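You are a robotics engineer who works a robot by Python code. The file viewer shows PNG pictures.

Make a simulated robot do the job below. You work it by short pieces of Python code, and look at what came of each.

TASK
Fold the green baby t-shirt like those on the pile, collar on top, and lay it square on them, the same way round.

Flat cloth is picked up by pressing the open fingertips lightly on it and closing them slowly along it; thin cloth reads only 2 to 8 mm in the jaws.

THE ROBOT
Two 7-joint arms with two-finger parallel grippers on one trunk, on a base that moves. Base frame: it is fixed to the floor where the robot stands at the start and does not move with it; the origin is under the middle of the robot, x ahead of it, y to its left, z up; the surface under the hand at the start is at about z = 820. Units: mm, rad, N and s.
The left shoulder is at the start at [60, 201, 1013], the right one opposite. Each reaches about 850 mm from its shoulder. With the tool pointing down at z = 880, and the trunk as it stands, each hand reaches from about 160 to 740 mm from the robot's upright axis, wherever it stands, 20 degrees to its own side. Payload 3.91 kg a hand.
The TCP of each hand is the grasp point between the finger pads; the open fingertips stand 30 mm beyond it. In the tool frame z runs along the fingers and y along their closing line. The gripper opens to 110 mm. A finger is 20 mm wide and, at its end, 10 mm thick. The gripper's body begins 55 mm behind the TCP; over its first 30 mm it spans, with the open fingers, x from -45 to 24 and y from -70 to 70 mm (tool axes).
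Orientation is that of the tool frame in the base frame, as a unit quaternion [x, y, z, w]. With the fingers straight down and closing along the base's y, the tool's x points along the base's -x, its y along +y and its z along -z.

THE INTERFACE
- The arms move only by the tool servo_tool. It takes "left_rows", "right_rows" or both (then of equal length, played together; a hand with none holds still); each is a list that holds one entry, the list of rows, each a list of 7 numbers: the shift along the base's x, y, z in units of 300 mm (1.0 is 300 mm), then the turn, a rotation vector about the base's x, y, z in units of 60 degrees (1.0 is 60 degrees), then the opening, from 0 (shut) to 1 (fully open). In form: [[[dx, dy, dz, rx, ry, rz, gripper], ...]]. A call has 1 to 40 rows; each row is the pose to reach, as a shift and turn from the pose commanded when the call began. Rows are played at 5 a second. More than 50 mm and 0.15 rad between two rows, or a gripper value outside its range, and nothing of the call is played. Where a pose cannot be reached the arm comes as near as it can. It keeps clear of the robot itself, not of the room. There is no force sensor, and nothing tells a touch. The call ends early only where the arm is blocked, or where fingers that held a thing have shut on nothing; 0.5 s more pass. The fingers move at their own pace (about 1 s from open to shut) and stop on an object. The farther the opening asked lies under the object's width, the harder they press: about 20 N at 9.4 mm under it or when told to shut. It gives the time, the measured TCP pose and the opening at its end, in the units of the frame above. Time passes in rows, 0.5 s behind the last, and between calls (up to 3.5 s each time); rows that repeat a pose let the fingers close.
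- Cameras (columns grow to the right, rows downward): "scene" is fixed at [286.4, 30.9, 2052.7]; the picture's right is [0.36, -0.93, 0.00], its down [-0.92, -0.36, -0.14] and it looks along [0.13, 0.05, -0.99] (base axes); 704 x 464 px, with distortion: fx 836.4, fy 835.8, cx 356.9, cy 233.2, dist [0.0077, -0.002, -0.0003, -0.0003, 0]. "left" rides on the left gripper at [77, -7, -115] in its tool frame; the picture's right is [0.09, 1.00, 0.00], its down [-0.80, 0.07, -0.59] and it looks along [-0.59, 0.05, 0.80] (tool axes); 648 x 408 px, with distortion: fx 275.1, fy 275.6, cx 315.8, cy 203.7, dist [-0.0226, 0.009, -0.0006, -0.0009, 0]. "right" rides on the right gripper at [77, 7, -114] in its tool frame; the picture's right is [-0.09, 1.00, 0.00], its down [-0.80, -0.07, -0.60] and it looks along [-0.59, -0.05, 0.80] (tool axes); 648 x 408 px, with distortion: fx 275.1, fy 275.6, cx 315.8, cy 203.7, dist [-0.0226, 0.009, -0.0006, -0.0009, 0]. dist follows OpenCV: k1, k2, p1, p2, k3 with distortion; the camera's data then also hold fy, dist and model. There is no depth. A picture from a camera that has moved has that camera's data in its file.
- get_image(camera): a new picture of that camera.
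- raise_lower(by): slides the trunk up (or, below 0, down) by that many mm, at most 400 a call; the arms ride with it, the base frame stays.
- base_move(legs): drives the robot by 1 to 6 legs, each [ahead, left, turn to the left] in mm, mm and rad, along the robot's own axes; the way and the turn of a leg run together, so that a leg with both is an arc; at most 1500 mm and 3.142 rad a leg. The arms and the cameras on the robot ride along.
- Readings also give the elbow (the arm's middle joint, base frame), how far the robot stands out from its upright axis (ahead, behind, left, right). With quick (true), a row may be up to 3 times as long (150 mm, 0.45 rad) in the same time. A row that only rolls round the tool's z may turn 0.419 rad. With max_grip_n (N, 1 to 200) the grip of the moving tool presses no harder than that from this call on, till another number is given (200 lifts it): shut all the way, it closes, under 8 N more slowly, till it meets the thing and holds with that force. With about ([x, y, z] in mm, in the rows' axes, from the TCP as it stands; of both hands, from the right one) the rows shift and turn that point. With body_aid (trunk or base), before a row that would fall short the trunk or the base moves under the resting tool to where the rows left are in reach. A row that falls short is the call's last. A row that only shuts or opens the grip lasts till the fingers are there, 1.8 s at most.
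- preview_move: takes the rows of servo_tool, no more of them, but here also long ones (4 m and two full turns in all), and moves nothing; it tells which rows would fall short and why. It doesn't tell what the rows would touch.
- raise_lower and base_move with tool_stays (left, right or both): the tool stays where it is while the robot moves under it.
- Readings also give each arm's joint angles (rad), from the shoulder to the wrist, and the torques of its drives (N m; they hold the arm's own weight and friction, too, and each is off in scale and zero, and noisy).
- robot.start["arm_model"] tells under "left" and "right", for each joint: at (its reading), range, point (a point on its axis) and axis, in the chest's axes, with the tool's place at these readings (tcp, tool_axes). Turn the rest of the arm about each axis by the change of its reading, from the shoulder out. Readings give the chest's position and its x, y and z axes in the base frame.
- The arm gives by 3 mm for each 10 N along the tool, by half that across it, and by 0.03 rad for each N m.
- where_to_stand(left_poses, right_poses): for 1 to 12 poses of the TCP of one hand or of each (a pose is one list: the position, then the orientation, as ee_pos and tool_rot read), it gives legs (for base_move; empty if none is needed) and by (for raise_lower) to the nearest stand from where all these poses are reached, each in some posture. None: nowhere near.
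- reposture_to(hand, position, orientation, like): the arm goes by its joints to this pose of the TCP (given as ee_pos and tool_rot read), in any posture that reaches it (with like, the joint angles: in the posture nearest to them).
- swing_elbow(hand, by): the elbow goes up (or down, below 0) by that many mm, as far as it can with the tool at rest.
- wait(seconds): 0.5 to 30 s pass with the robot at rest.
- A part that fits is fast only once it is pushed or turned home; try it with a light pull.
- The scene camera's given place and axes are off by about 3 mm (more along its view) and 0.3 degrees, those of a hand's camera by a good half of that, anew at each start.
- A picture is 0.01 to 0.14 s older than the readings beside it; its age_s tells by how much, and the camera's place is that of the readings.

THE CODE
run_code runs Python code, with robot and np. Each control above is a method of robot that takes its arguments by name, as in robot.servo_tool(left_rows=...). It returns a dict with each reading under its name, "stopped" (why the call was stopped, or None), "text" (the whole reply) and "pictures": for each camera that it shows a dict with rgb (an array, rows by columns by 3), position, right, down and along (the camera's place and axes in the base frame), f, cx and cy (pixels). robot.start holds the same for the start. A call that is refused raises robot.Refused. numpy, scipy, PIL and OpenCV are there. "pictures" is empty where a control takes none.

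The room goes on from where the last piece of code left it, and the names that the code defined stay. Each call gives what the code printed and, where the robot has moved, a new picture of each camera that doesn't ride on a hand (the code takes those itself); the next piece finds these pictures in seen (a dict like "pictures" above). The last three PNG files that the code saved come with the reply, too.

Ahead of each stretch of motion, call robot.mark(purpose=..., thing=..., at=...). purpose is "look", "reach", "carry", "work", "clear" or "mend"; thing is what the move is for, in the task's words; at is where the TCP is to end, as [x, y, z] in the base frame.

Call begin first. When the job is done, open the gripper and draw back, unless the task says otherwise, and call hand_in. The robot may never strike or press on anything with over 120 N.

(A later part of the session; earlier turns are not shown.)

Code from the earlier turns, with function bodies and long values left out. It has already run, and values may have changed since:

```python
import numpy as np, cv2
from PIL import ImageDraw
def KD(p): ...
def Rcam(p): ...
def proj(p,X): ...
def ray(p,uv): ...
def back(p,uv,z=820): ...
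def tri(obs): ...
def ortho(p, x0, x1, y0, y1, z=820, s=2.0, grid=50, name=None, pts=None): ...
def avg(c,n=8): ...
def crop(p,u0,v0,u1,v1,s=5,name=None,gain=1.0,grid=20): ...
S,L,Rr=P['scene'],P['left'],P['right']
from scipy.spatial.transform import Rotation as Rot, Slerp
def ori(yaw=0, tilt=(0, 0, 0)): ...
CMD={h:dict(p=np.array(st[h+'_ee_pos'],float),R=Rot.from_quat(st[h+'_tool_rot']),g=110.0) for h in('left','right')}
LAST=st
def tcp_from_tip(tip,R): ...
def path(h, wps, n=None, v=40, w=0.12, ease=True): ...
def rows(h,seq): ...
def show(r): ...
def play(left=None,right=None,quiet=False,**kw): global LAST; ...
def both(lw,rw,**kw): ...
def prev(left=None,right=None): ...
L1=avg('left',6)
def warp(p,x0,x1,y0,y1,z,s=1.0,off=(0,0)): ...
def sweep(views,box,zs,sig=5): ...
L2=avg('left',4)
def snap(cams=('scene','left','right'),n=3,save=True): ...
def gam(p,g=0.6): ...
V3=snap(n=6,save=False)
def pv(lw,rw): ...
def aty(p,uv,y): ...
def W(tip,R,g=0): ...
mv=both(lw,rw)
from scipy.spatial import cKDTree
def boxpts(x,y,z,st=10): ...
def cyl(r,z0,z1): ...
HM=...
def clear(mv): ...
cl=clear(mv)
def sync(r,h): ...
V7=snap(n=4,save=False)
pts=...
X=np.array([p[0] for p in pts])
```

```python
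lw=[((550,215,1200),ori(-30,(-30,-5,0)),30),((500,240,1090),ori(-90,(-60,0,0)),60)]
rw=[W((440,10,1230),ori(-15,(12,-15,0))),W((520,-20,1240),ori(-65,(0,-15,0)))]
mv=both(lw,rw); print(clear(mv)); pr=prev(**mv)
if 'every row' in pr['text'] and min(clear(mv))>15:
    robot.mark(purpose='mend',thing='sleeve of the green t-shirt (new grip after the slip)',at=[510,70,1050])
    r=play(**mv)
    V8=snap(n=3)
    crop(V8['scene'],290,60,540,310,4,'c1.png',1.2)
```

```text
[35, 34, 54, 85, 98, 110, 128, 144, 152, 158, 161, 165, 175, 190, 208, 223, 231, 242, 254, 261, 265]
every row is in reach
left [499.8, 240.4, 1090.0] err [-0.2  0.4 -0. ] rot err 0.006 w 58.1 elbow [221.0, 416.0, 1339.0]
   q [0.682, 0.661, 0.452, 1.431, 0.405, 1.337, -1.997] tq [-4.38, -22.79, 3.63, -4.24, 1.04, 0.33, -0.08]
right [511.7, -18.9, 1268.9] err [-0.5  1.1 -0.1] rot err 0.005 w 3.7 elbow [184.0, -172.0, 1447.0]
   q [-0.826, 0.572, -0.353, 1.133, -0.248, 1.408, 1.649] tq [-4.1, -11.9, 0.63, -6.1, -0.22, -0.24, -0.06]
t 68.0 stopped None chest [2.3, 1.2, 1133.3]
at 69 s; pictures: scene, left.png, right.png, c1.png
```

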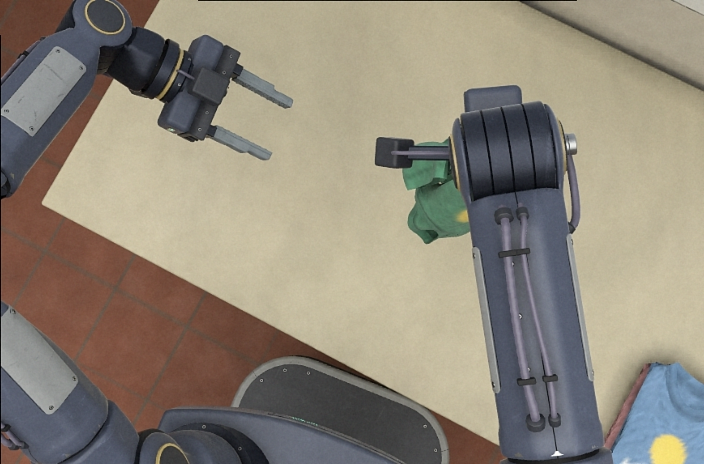

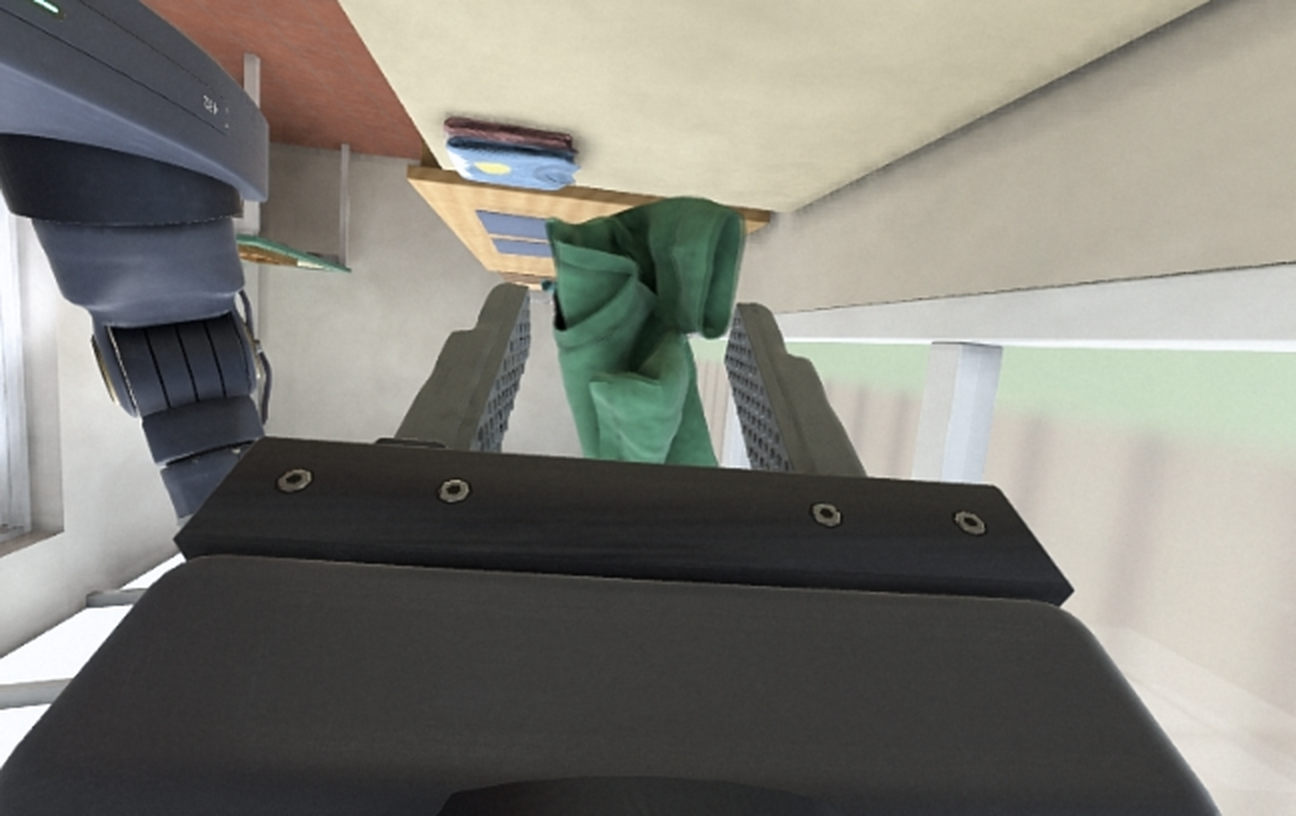

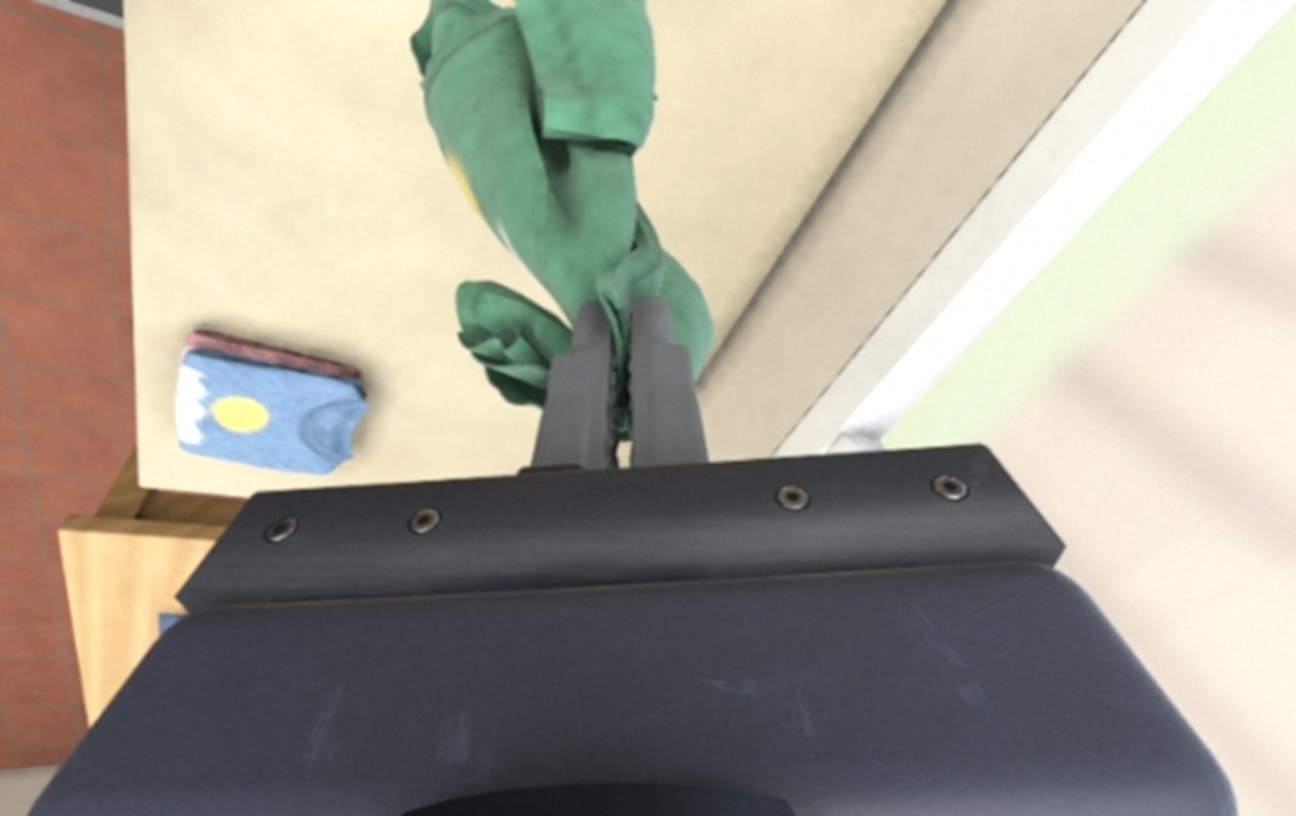

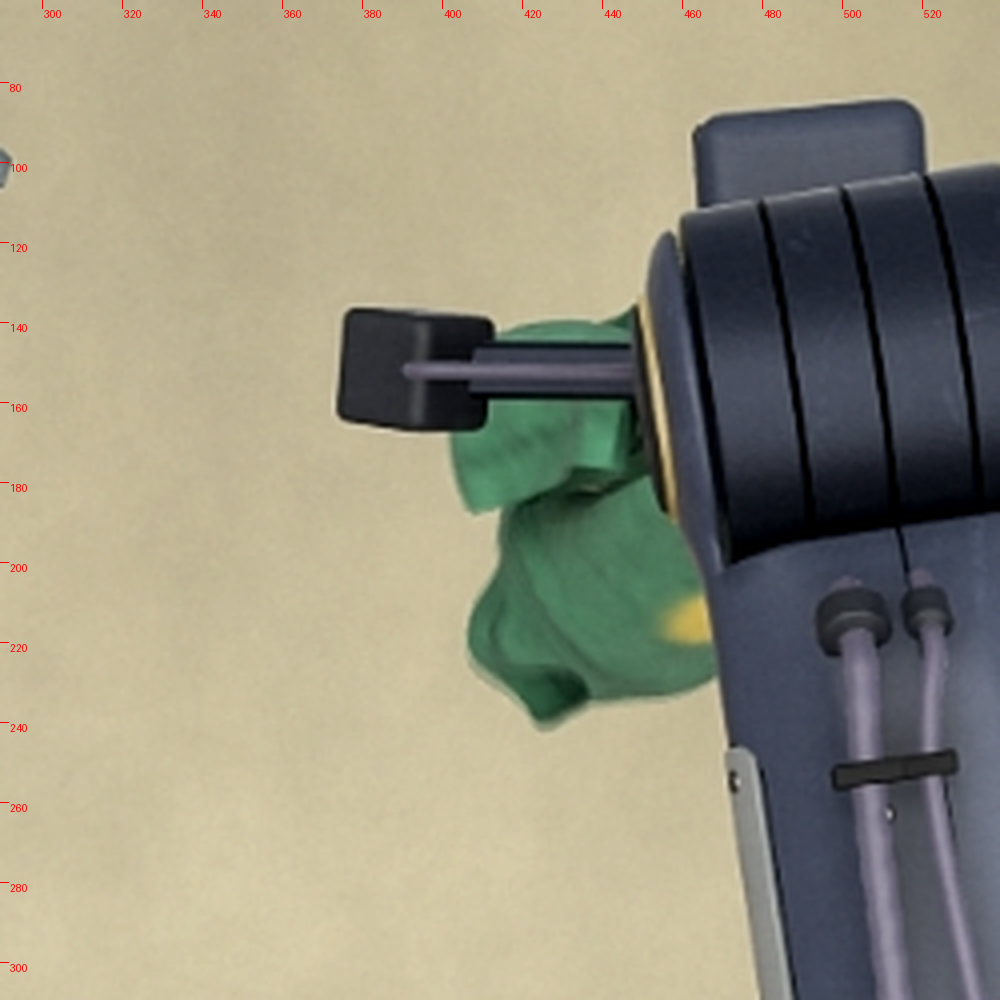

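```python
V8=snap(n=5,save=False)
im=crop(gam(V8['left'],0.5),260,85,390,235,8,None,1.5,grid=10); im.save('c1.png')
crop(gam(V8['right']),195,0,375,230,5,'c2.png',1.5,grid=10)
crop(gam(V8['left']),210,45,310,105,10,'c3.png',1.3,grid=10)
print(V8['left']['position'],V8['right']['position'])
```

```text
[ 491.5  377.3 1081.3] [ 456.4   53.4 1372.5]
at 69 s; pictures: c1.png, c2.png, c3.png
```

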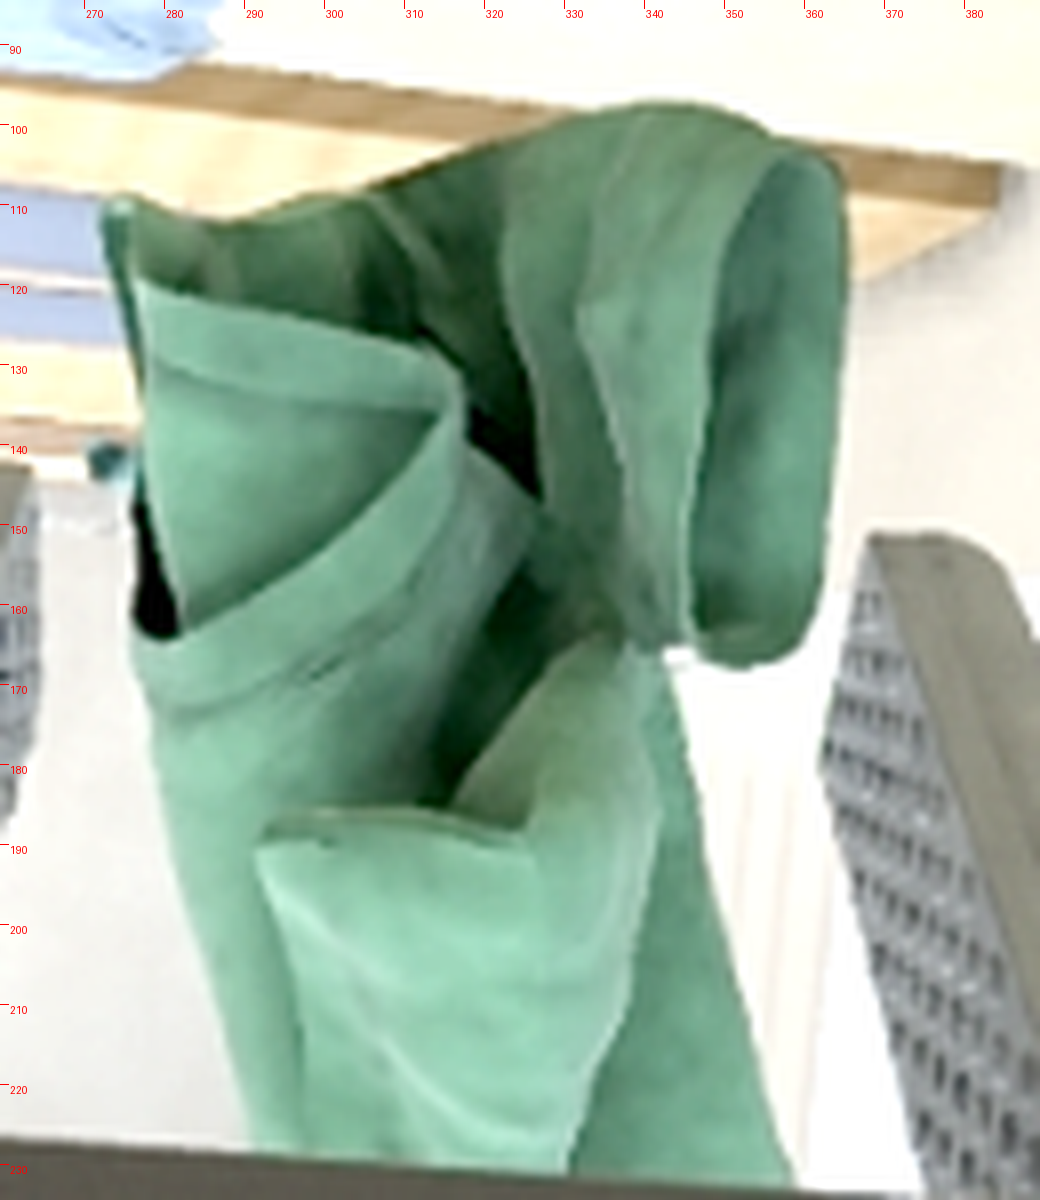

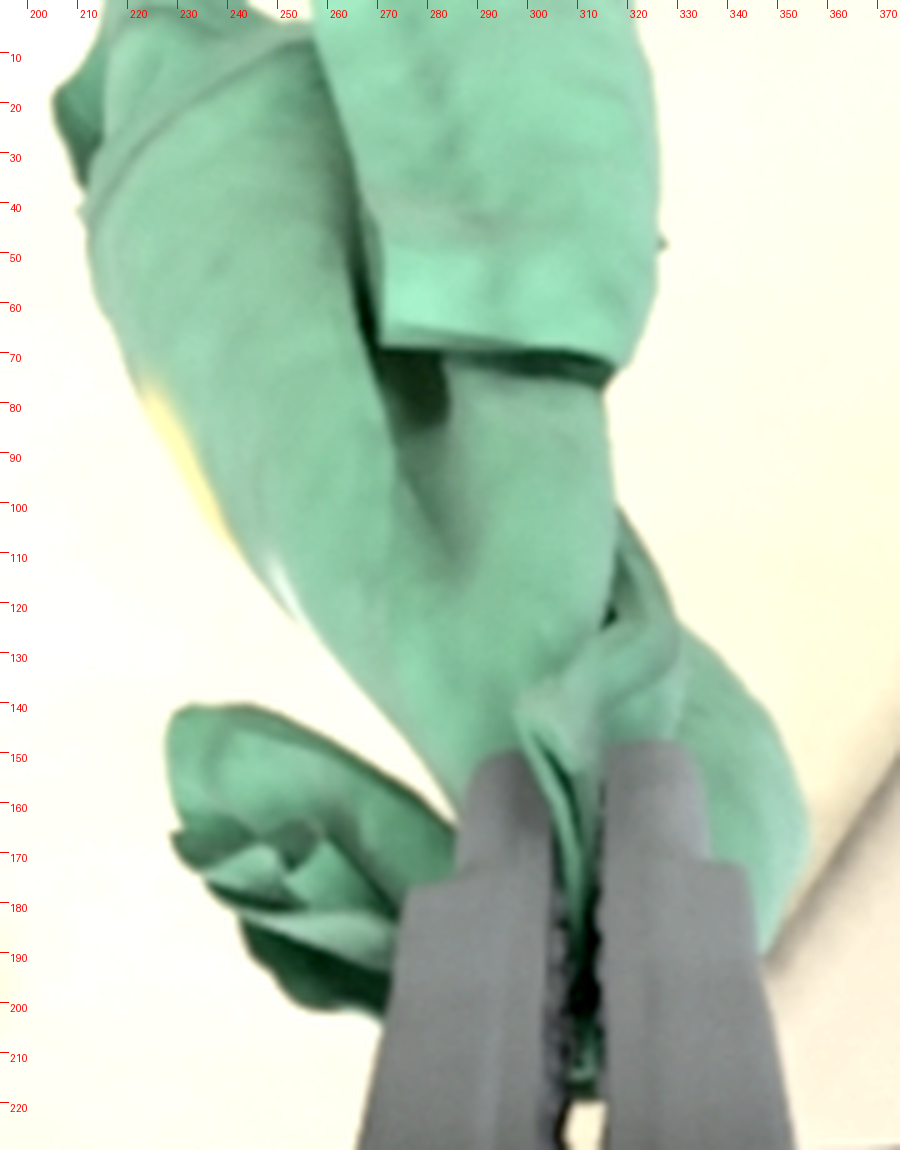

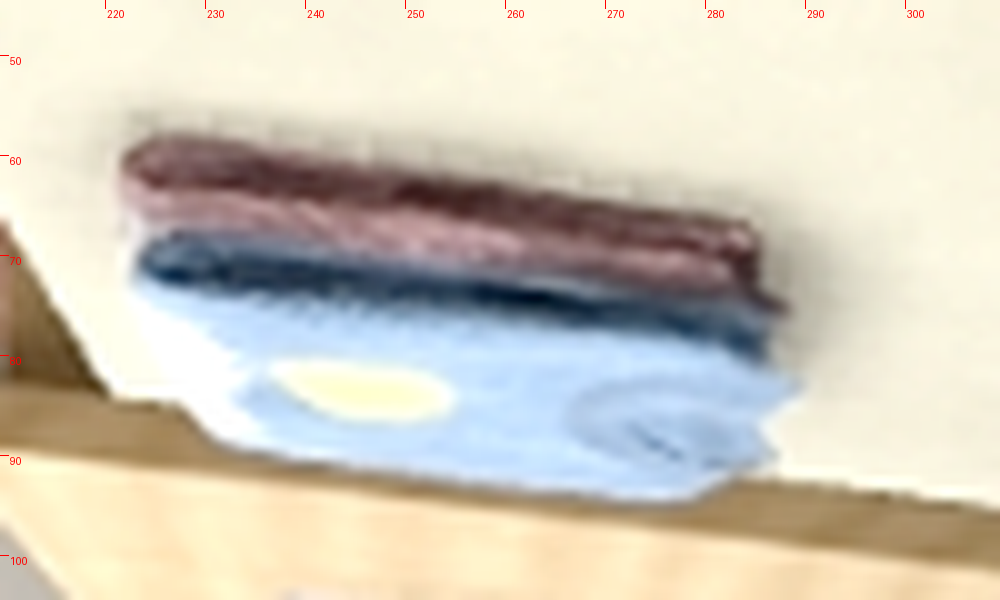

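```python
crop(gam(V8['scene']),390,125,480,250,9,'c3.png',1.6,grid=10)
s_,l_,r_=V8['scene'],V8['left'],V8['right']
for nm,o in {'Acorner':[(s_,(408,187)),(l_,(292,190))],'A2':[(s_,(402,168)),(l_,(325,188))],'collar':[(s_,(425,241)),(l_,(273,110))],'collar2':[(s_,(425,241)),(r_,(205,20))],'Ain':[(s_,(443,177)),(r_,(271,68))],'collarfront':[(s_,(436,232)),(r_,(210,42)),(l_,(277,165))]}.items():
    X,e=tri(o); print(nm,X.round(),e,'L',proj(l_,X).round(),'R',proj(r_,X).round(),'S',proj(s_,X).round())
```

```text
Acorner [ 483.   45. 1105.] [array([-0.8,  2. ]), array([2. , 0.6])] L [[294. 191.]] R [[258. -11.]] S [[407. 189.]]
A2 [ 512.   60. 1097.] [array([ 1.5, -5.3]), array([-5.3, -1.7])] L [[320. 186.]] R [[298. -18.]] S [[403. 163.]]
collar [ 448.    2. 1005.] [array([-0.5,  0.8]), array([0.9, 0.3])] L [[274. 110.]] R [[208.  15.]] S [[425. 242.]]
collar2 [ 446.    2. 1030.] [array([ 0.8, -0.2]), array([-0.5, -1.2])] L [[271. 130.]] R [[204.  19.]] S [[426. 241.]]
Ain [ 490.   13. 1194.] [array([-0.,  0.]), array([0.1, 0.1])] L [[295. 255.]] R [[271.  68.]] S [[443. 177.]]
collarfront [ 454.   -6. 1076.] [array([ 1.8, -0.5]), array([ 0.7, -1.8]), array([-1.2, -0.1])] L [[276. 165.]] R [[211.  40.]] S [[438. 232.]]
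at 69 s; pictures: c3.png
```

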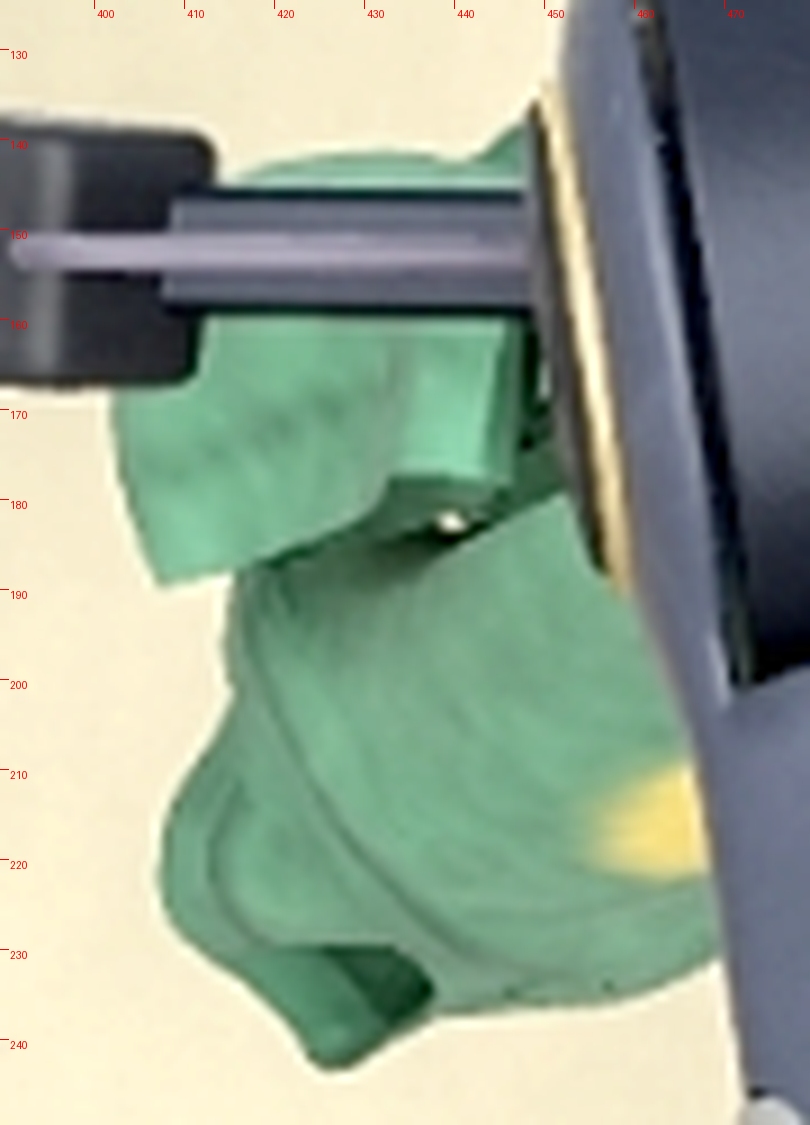

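```python
Rz=lambda a:Rot.from_euler('z',a,degrees=True)
Rl=Rz(50)*ori(-90,(-62,0,0)); print(Rl.apply([0,0,1]),Rl.apply([0,1,0]))
mv=both([W((490,62,1135),Rl,50)],[W((530,-60,1240),Rz(-60)*CMD['right']['R'])],w=0.09)
print(clear(mv)); pr=prev(**mv)
if 'every row' in pr['text'] and min(clear(mv))>15:
    robot.mark(purpose='mend',thing='sleeve of the green t-shirt (new grip after the slip)',at=[560,0,1140])
    r=play(**mv)
    V9=snap(n=4,save=False)
    crop(gam(V9['left']),200,0,440,240,4,'c1.png',1.5,grid=10)
    crop(gam(V9['right']),195,0,375,230,5,'c2.png',1.5,grid=10)
    crop(gam(V9['scene']),350,60,550,260,5,'c3.png',1.4,grid=10)
```

```text
[ 0.6763771  -0.56754777 -0.46947156] [ 0.64278761  0.76604444 -0.        ]
[261, 255, 246, 233, 222, 211, 201, 187, 169, 153, 141, 131, 123, 118, 114]
every row is in reach
left [469.7, 78.4, 1149.1] err [-0.  -0.6  0. ] rot err 0.004 w 52.2 elbow [128.0, 343.0, 1433.0]
   q [0.419, 0.222, 0.651, 2.211, 2.176, 0.155, -2.815] tq [-2.37, -11.9, 2.67, -5.2, -0.22, 0.87, -0.09]
right [525.8, -53.4, 1269.6] err [-0.3 -0.1  0.6] rot err 0.004 w 3.7 elbow [209.0, -122.0, 1426.0]
   q [-0.864, 0.749, -0.599, 0.913, -0.194, 1.665, 2.527] tq [-4.33, -12.81, -0.35, -6.28, -0.3, -0.01, -0.06]
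t 72.2 stopped None chest [1.9, 0.7, 1133.0]
at 73 s; pictures: scene, c1.png, c2.png, c3.png
```

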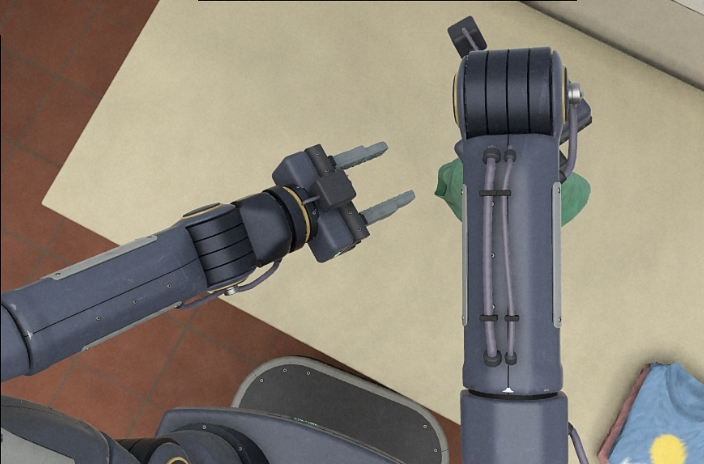

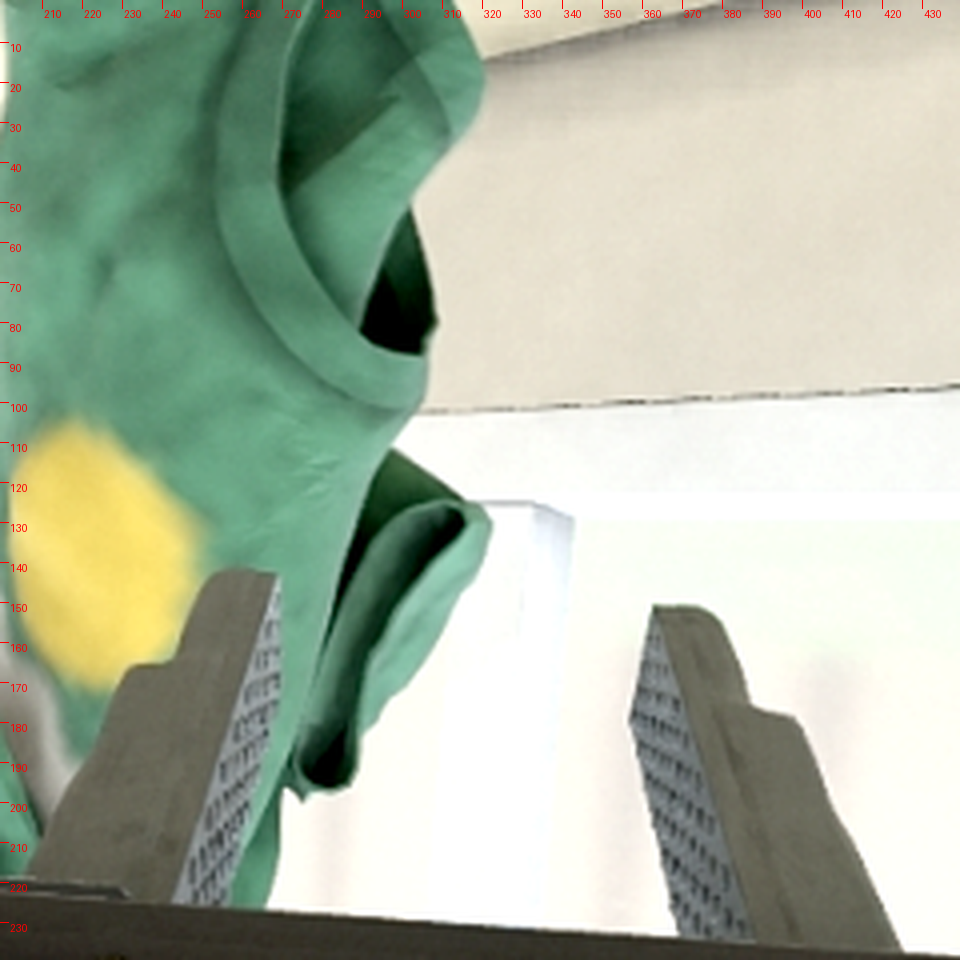

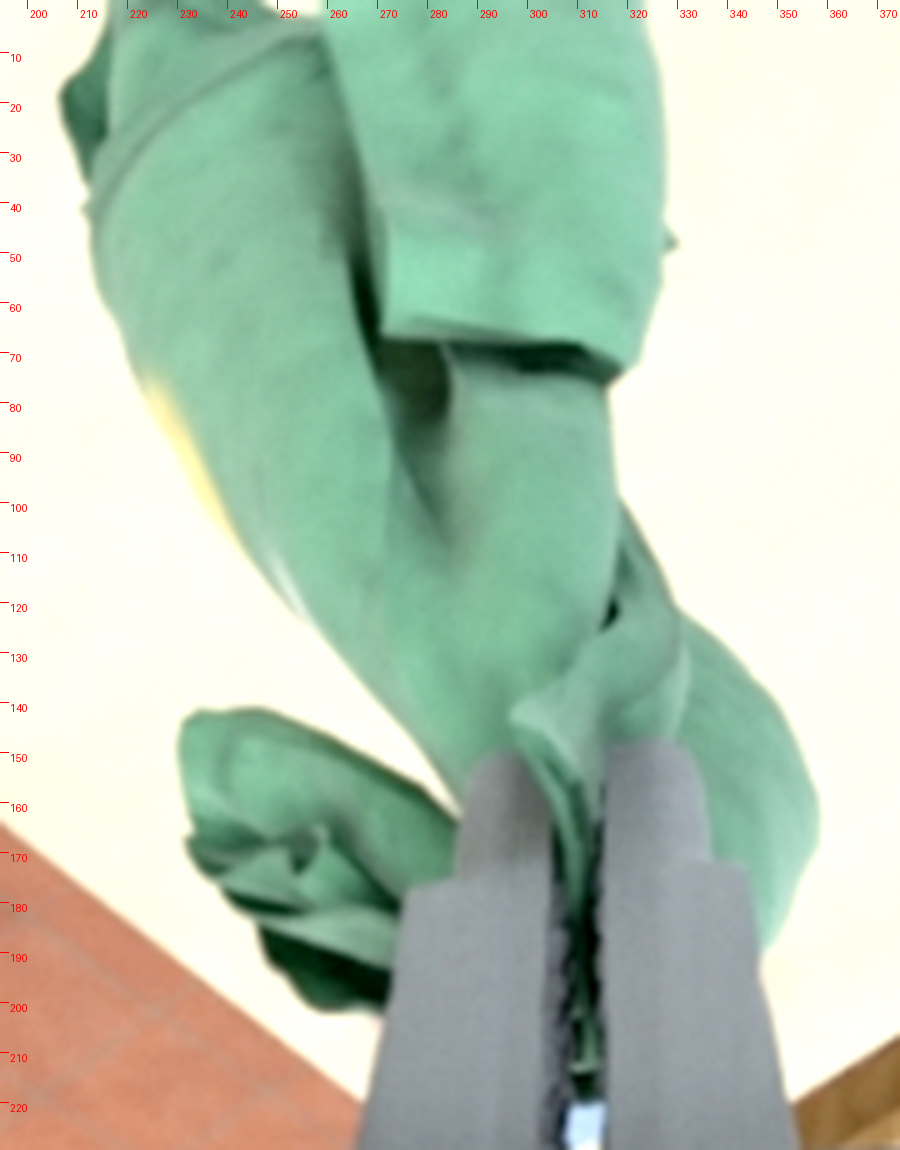

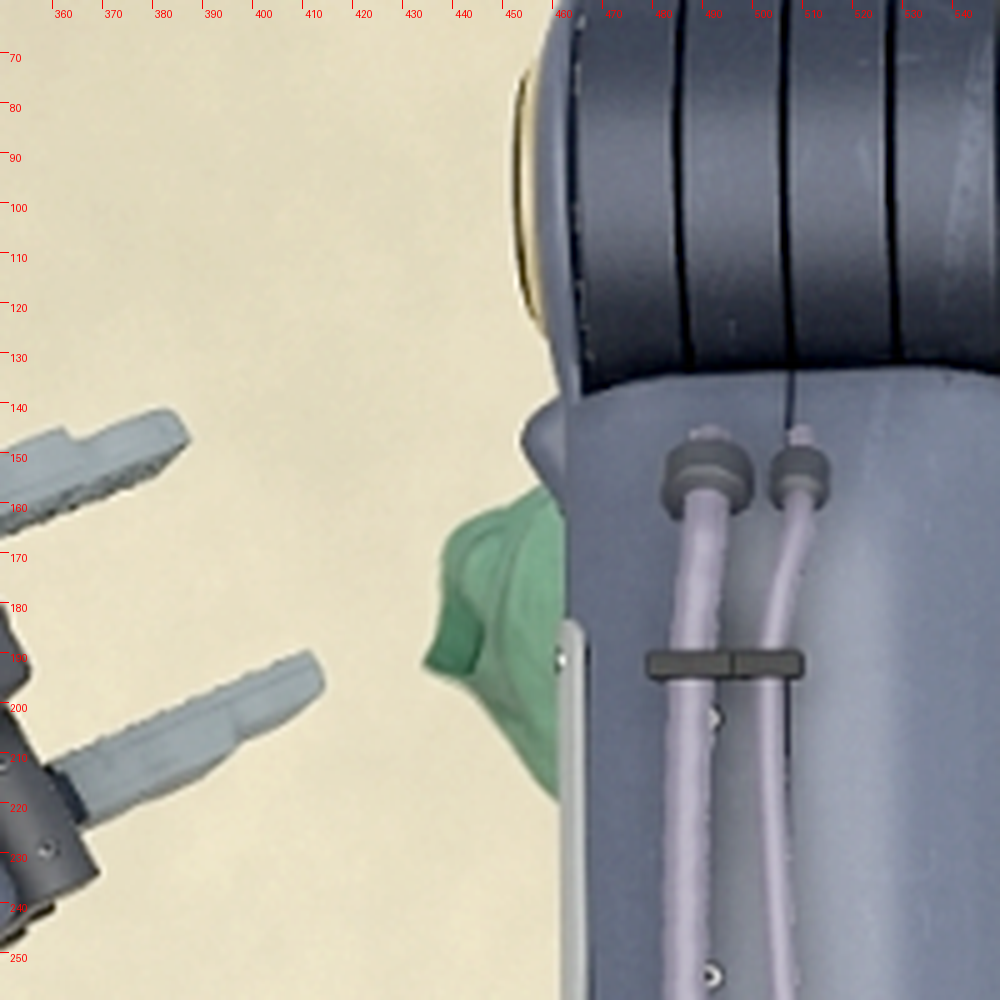

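```python
l_,r_=V9['left'],V9['right']
print(proj(l_,[(568,4.5,1105),(543.6,-17.5,1194)]))
print(tri([(l_,(284,196)),(r_,(271,66))]))
# cuff edge in right cam: (258,0)-(268,40)-(271,66); find matches along the outer cuff edge in left cam
edge=np.array([(316,128),(308,137),(299,149),(292,163),(288,178),(287,192)],float)
dense=np.vstack([np.linspace(edge[i],edge[i+1],10) for i in range(5)])
for uv in [(258.5,0),(262,18),(268,38),(271,60)]:
    best=min(((np.abs(np.array(tri([(l_,q),(r_,uv)])[1])).sum(),tuple(q)) for q in dense))
    print(uv,best,tri([(l_,best[1]),(r_,uv)])[0].round(1))
print(l_['position'])
```

```text
[[321.51437928 129.62952846]
 [279.97500917 222.71346582]]
(array([ 545.10996205,  -21.14264955, 1169.84350313]), [array([-4.1,  0.8]), array([-0.2, -6.5])])
(258.5, 0) (np.float64(0.30000000000000004), (np.float64(313.3333333333333), np.float64(131.0))) [ 563.2   -1.  1106.9]
(262, 18) (np.float64(0.4), (np.float64(302.0), np.float64(145.0))) [ 557.    -8.6 1120.3]
(268, 38) (np.float64(0.1), (np.float64(290.22222222222223), np.float64(169.66666666666666))) [ 551.7  -16.3 1143.8]
(271, 60) (np.float64(11.2), (np.float64(287.0), np.float64(192.0))) [ 547.3  -19.6 1165.8]
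[ 359.9  161.5 1136.4]
at 73 s; pictures: none, as the robot has not moved
```

```python
def frame(z,y):
    z=np.array(z,float); z/=np.linalg.norm(z); y=np.array(y,float); y-=z*(y@z); y/=np.linalg.norm(y)
    return Rot.from_matrix(np.c_[np.cross(y,z),y,z])
n_=np.array([0.576,0.628,0.515]); p0=np.array([558,-7.5,1118.])
Rg=frame((0.70,-0.68,-0.27),n_); zt=Rg.apply([0,0,1]); yt=Rg.apply([0,1,0])
T=p0+7*yt+22*zt
s=path('left',[W(T-45*zt,Rg,40)],v=25,w=0.1)
pr=prev(left=s); print(clear(dict(left=s,right=[(CMD['right']['p'],CMD['right']['R'],0)]*len(s))))
if 'every row' in pr['text']:
    r=play(left=s)
    V10=snap(n=4,save=False)
    im=crop(gam(V10['left']),200,20,420,240,5,None,1.5,grid=10); d=ImageDraw.Draw(im); xt=Rg.apply([1,0,0])
    for X in [T-22*zt+a*yt+b*xt for a in(-30,-20,20) for b in(-10,10)]:
        u,v=proj(V10['left'],X)[0]; c=(u-200+.5)*5; rr=(v-20+.5)*5; d.ellipse([c-4,rr-4,c+4,rr+4],outline='red')
    im.save('c1.png')
    crop(gam(V10['right']),195,0,375,230,5,'c2.png',1.5,grid=10)
```

```text
every row is in reach
[114, 114, 114, 114, 113, 113, 109, 105]
left [526.4, 30.6, 1135.8] err [ 0.1 -1.2  0.3] rot err 0.005 w 39.2 elbow [193.0, 130.0, 1436.0]
   q [-0.908, 0.696, -0.962, 2.08, 2.222, 0.998, -3.007] tq [-2.88, -14.29, 0.17, -4.59, 0.73, 0.77, -0.21]
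right [525.7, -54.0, 1269.5] err [-0.4 -0.7  0.5] rot err 0.003 w 3.7 elbow [209.0, -122.0, 1426.0]
   q [-0.864, 0.747, -0.599, 0.916, -0.194, 1.663, 2.527] tq [-4.75, -13.02, -0.55, -5.99, -0.34, -0.12, -0.02]
t 75.8 stopped None chest [2.1, 0.3, 1133.2]
at 76 s; pictures: scene, c1.png, c2.png
```

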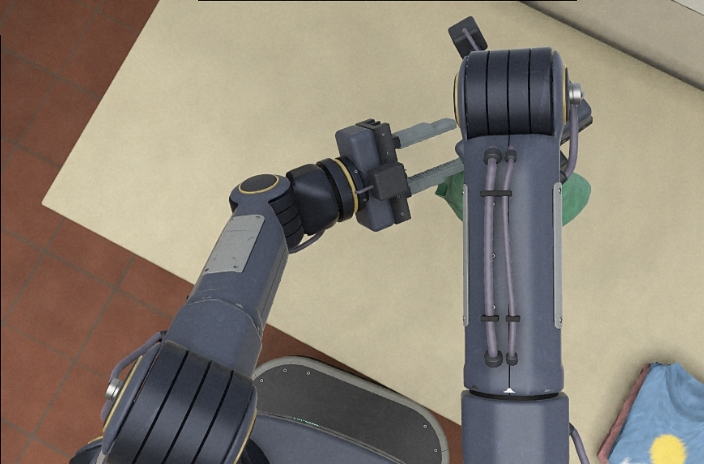

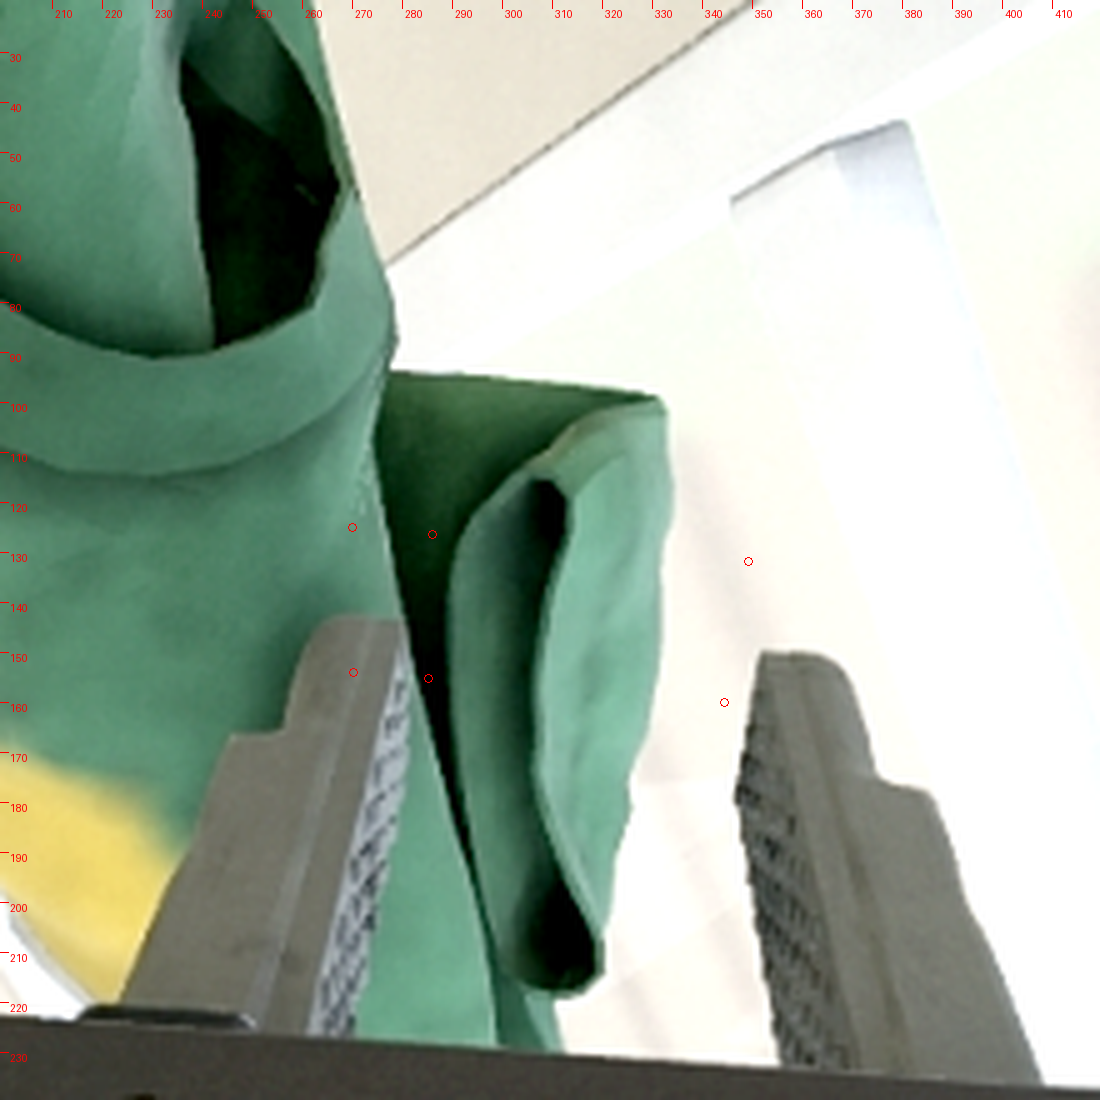

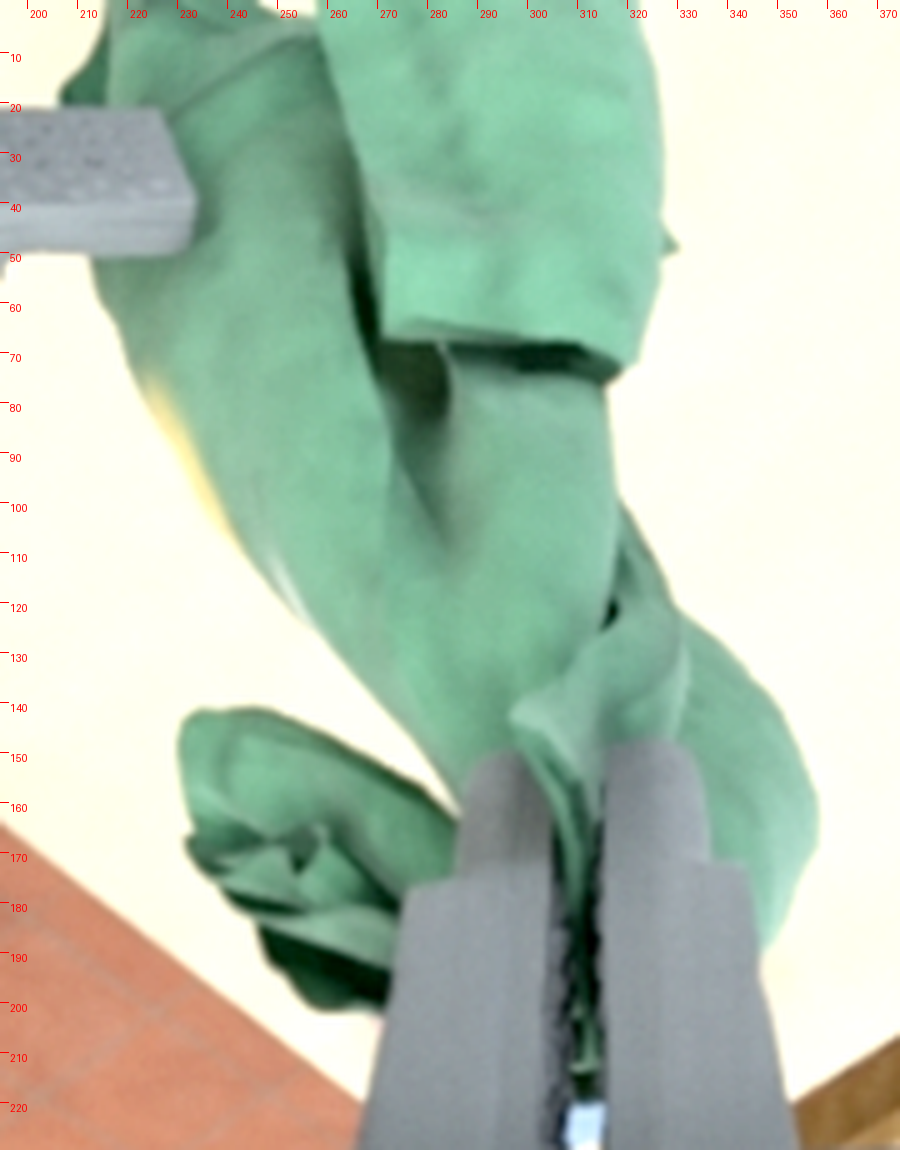

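```python
Tg=T-1.0*yt+2*zt
Rr0=CMD['right']['R']; tipR=CMD['right']['p']+Rr0.apply([0,0,30])
lw=[W(Tg,Rg),W((500,45,1075),frame((0.62,-0.55,-0.55),(0.7,0.6,0.3))),W((420,60,1010),frame((0.6,-0.35,-0.72),(0.8,0.3,0.5))),W((360,45,950),ori(-90,(0,-42,0)))]
rw=[W(tipR,Rr0),W((545,-90,1170),ori(-130,(10,-5,0))),W((560,-125,1070),ori(-138,(22,0,0))),W((560,-155,965),ori(-145,(35,0,0)))]
pv(lw,rw)
for a,b in zip(lw,rw): print(np.linalg.norm(a[0]+a[1].apply([0,0,30])-b[0]-b[1].apply([0,0,30])))
```

```text
left hand would fall short: row 4 (row 4: the arm would meet the robot's body; short by 45.0 mm and 0.244 rad; another posture of the arm reaches the last pose; with body_aid the robot looks for a place from which the rows are in reach)
140.35492902882703
171.09938632268677
239.63513932643522
283.24018076537095
at 76 s; pictures: scene
```

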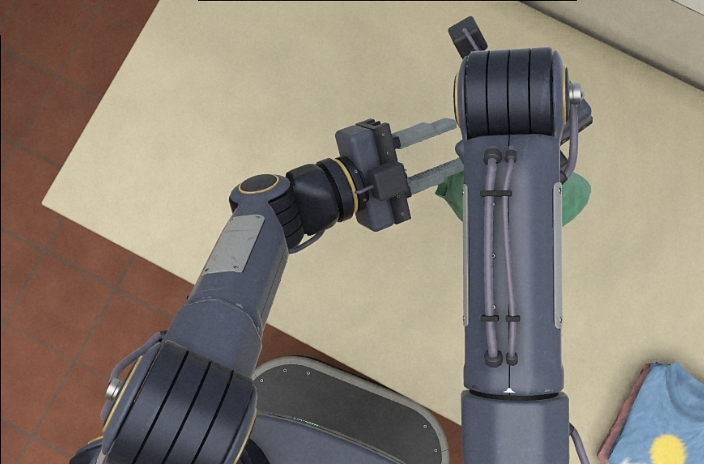

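```python
lw=[W(Tg,Rg),W((505,50,1075),frame((0.58,-0.58,-0.57),(0.7,0.6,0.3))),W((430,75,1010),frame((0.5,-0.42,-0.76),(0.8,0.3,0.45))),W((375,65,950),frame((0.42,-0.25,-0.87),(0.9,0.1,0.4)))]
rw=[W(tipR,Rr0),W((548,-85,1170),ori(-130,(10,-5,0))),W((565,-112,1070),ori(-138,(22,0,0))),W((572,-138,965),ori(-145,(35,0,0)))]
pv(lw+[W((345,80,835),frame((0.42,-0.25,-0.87),(0.9,0.1,0.4)))],rw+[W((580,-150,835),ori(-145,(40,0,0)))])
```

```text
left hand would fall short: row 5 (row 5: the arm would meet the other arm; short by 6.0 mm and 0.0 rad; another posture of the arm reaches the last pose; with body_aid the robot looks for a place from which the rows are in reach)
at 76 s; pictures: scene
```

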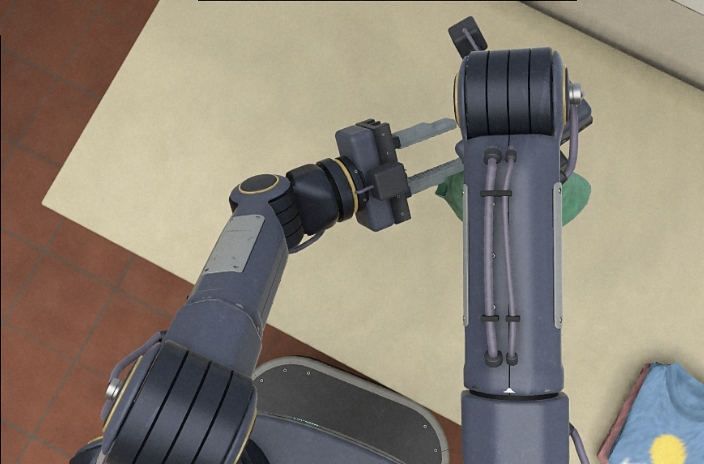

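```python
G=tcp_from_tip(Tg,Rg)
robot.mark(purpose='mend',thing='sleeve of the green t-shirt (new grip after the slip)',at=G.tolist())
s=path('left',[(G,Rg,40)],n=4)+[(G,Rg,g) for g in (28,16,5,0,0)]
r=play(left=s)
V11=snap(n=2,save=False)
crop(gam(V11['left']),200,20,420,240,5,'c1.png',1.5,grid=10)
crop(gam(V11['right']),195,0,375,230,5,'c2.png',1.5,grid=10)
```

```text
left [558.0, -1.0, 1122.6] err [-0.  -0.7  0.1] rot err 0.006 w 2.6 elbow [211.0, 57.0, 1400.1]
   q [-0.984, 0.935, -1.072, 1.96, 2.332, 1.087, -2.861] tq [-3.6, -17.56, -1.2, -4.22, 0.73, 0.82, -0.17]
right [525.9, -54.3, 1269.4] err [-0.2 -1.   0.4] rot err 0.003 w 3.7 elbow [209.0, -122.0, 1427.0]
   q [-0.866, 0.747, -0.599, 0.918, -0.194, 1.662, 2.527] tq [-5.07, -13.26, -0.42, -5.9, -0.34, -0.08, 0.01]
t 79.6 stopped None chest [2.3, 0.0, 1133.6]
at 80 s; pictures: scene, c1.png, c2.png
```

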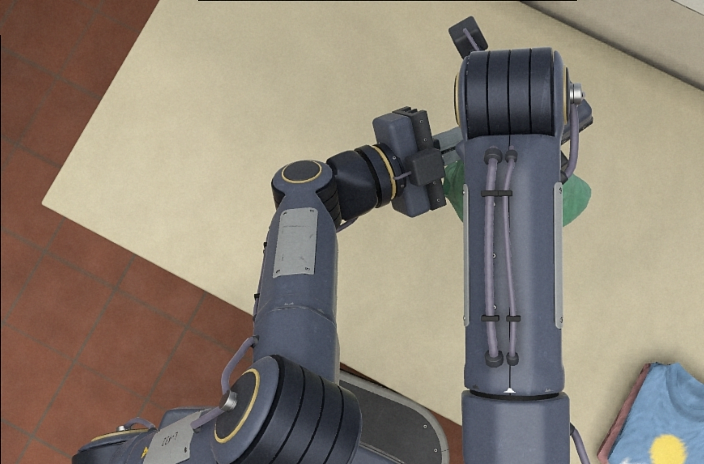

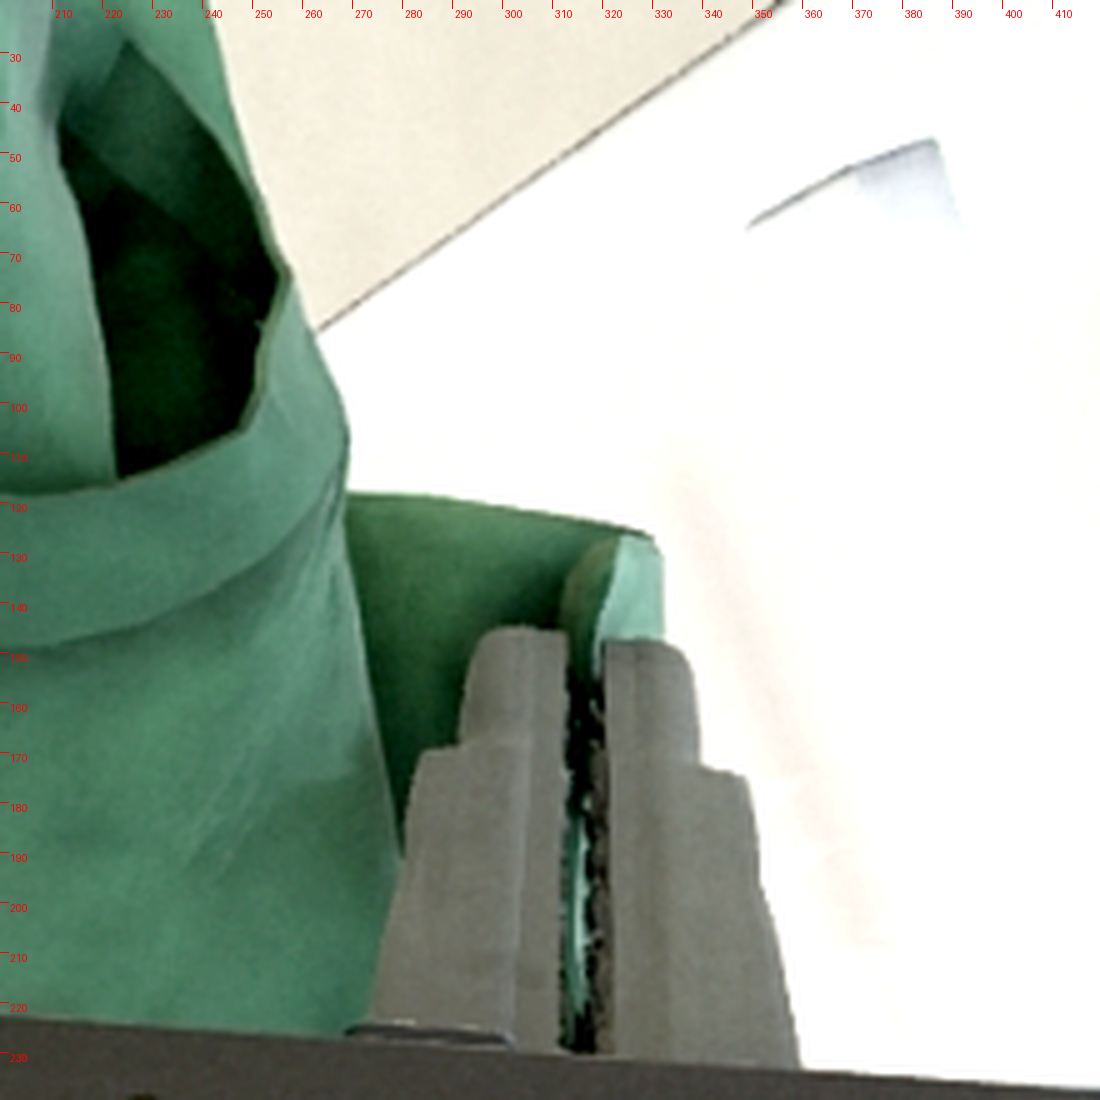

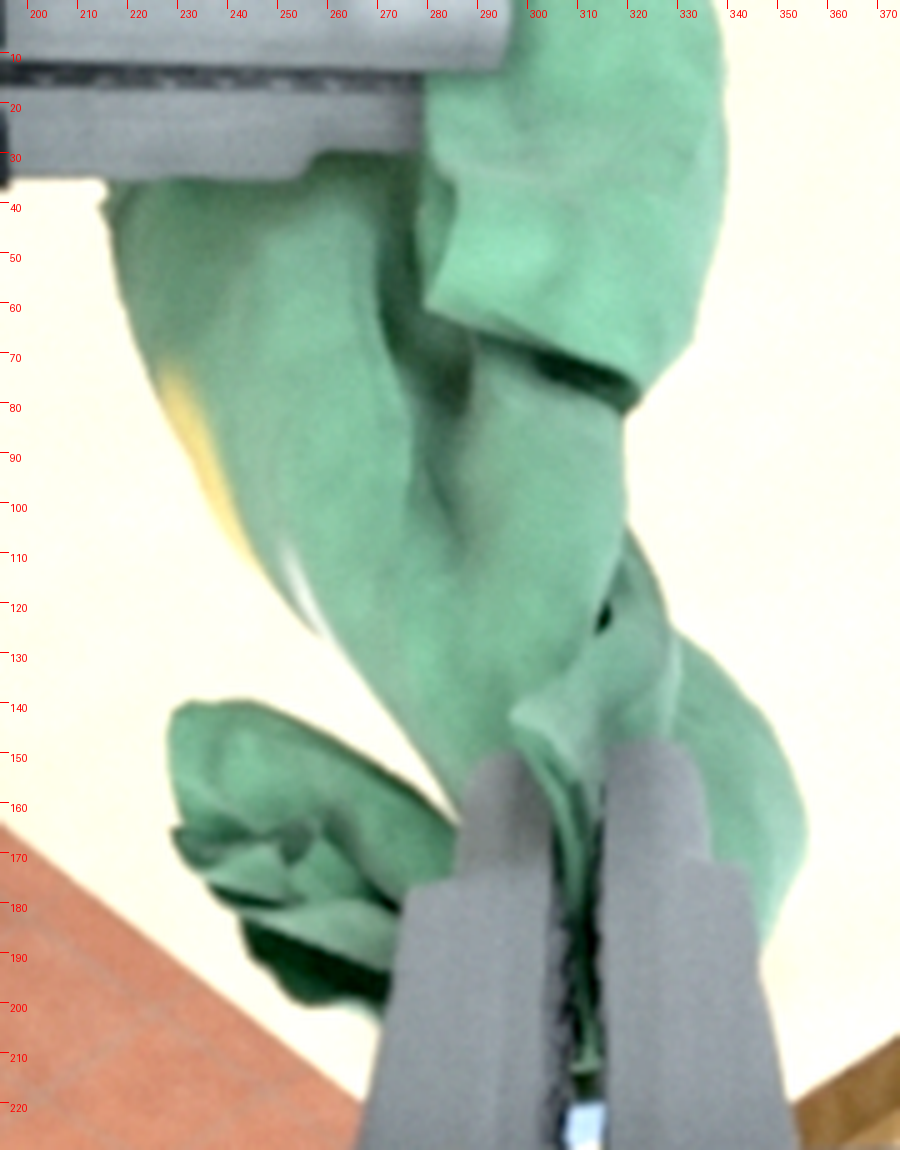

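```python
mv=both(lw[1:3],rw[1:3],v=25,w=0.09); pr=prev(**mv)
if 'every row' in pr['text']:
    robot.mark(purpose='work',thing='green t-shirt (spread it between the hands)',at=lw[2][0].tolist())
    r=play(**mv)
    V12=snap(n=3)
    crop(V12['scene'],290,60,590,360,3,'c1.png',1.2)
```

```text
every row is in reach
left [414.3, 86.8, 1033.5] err [-0.7 -0.8  0.7] rot err 0.004 w 2.6 elbow [144.0, 65.0, 1431.0]
   q [-1.222, 0.812, -1.316, 2.33, 1.789, 0.787, -2.801] tq [-2.48, -10.62, -0.79, -3.67, 0.48, 0.35, -0.19]
right [564.7, -122.8, 1098.4] err [-0.3  0.4  0.6] rot err 0.004 w 3.0 elbow [269.0, -214.0, 1398.0]
   q [-0.361, 0.724, -0.436, 1.26, 0.339, 1.22, 2.316] tq [-5.95, -14.88, 0.64, -5.57, 0.4, -0.03, -0.09]
t 83.7 stopped None chest [2.2, -0.4, 1133.0]
at 84 s; pictures: scene, left.png, right.png, c1.png
```

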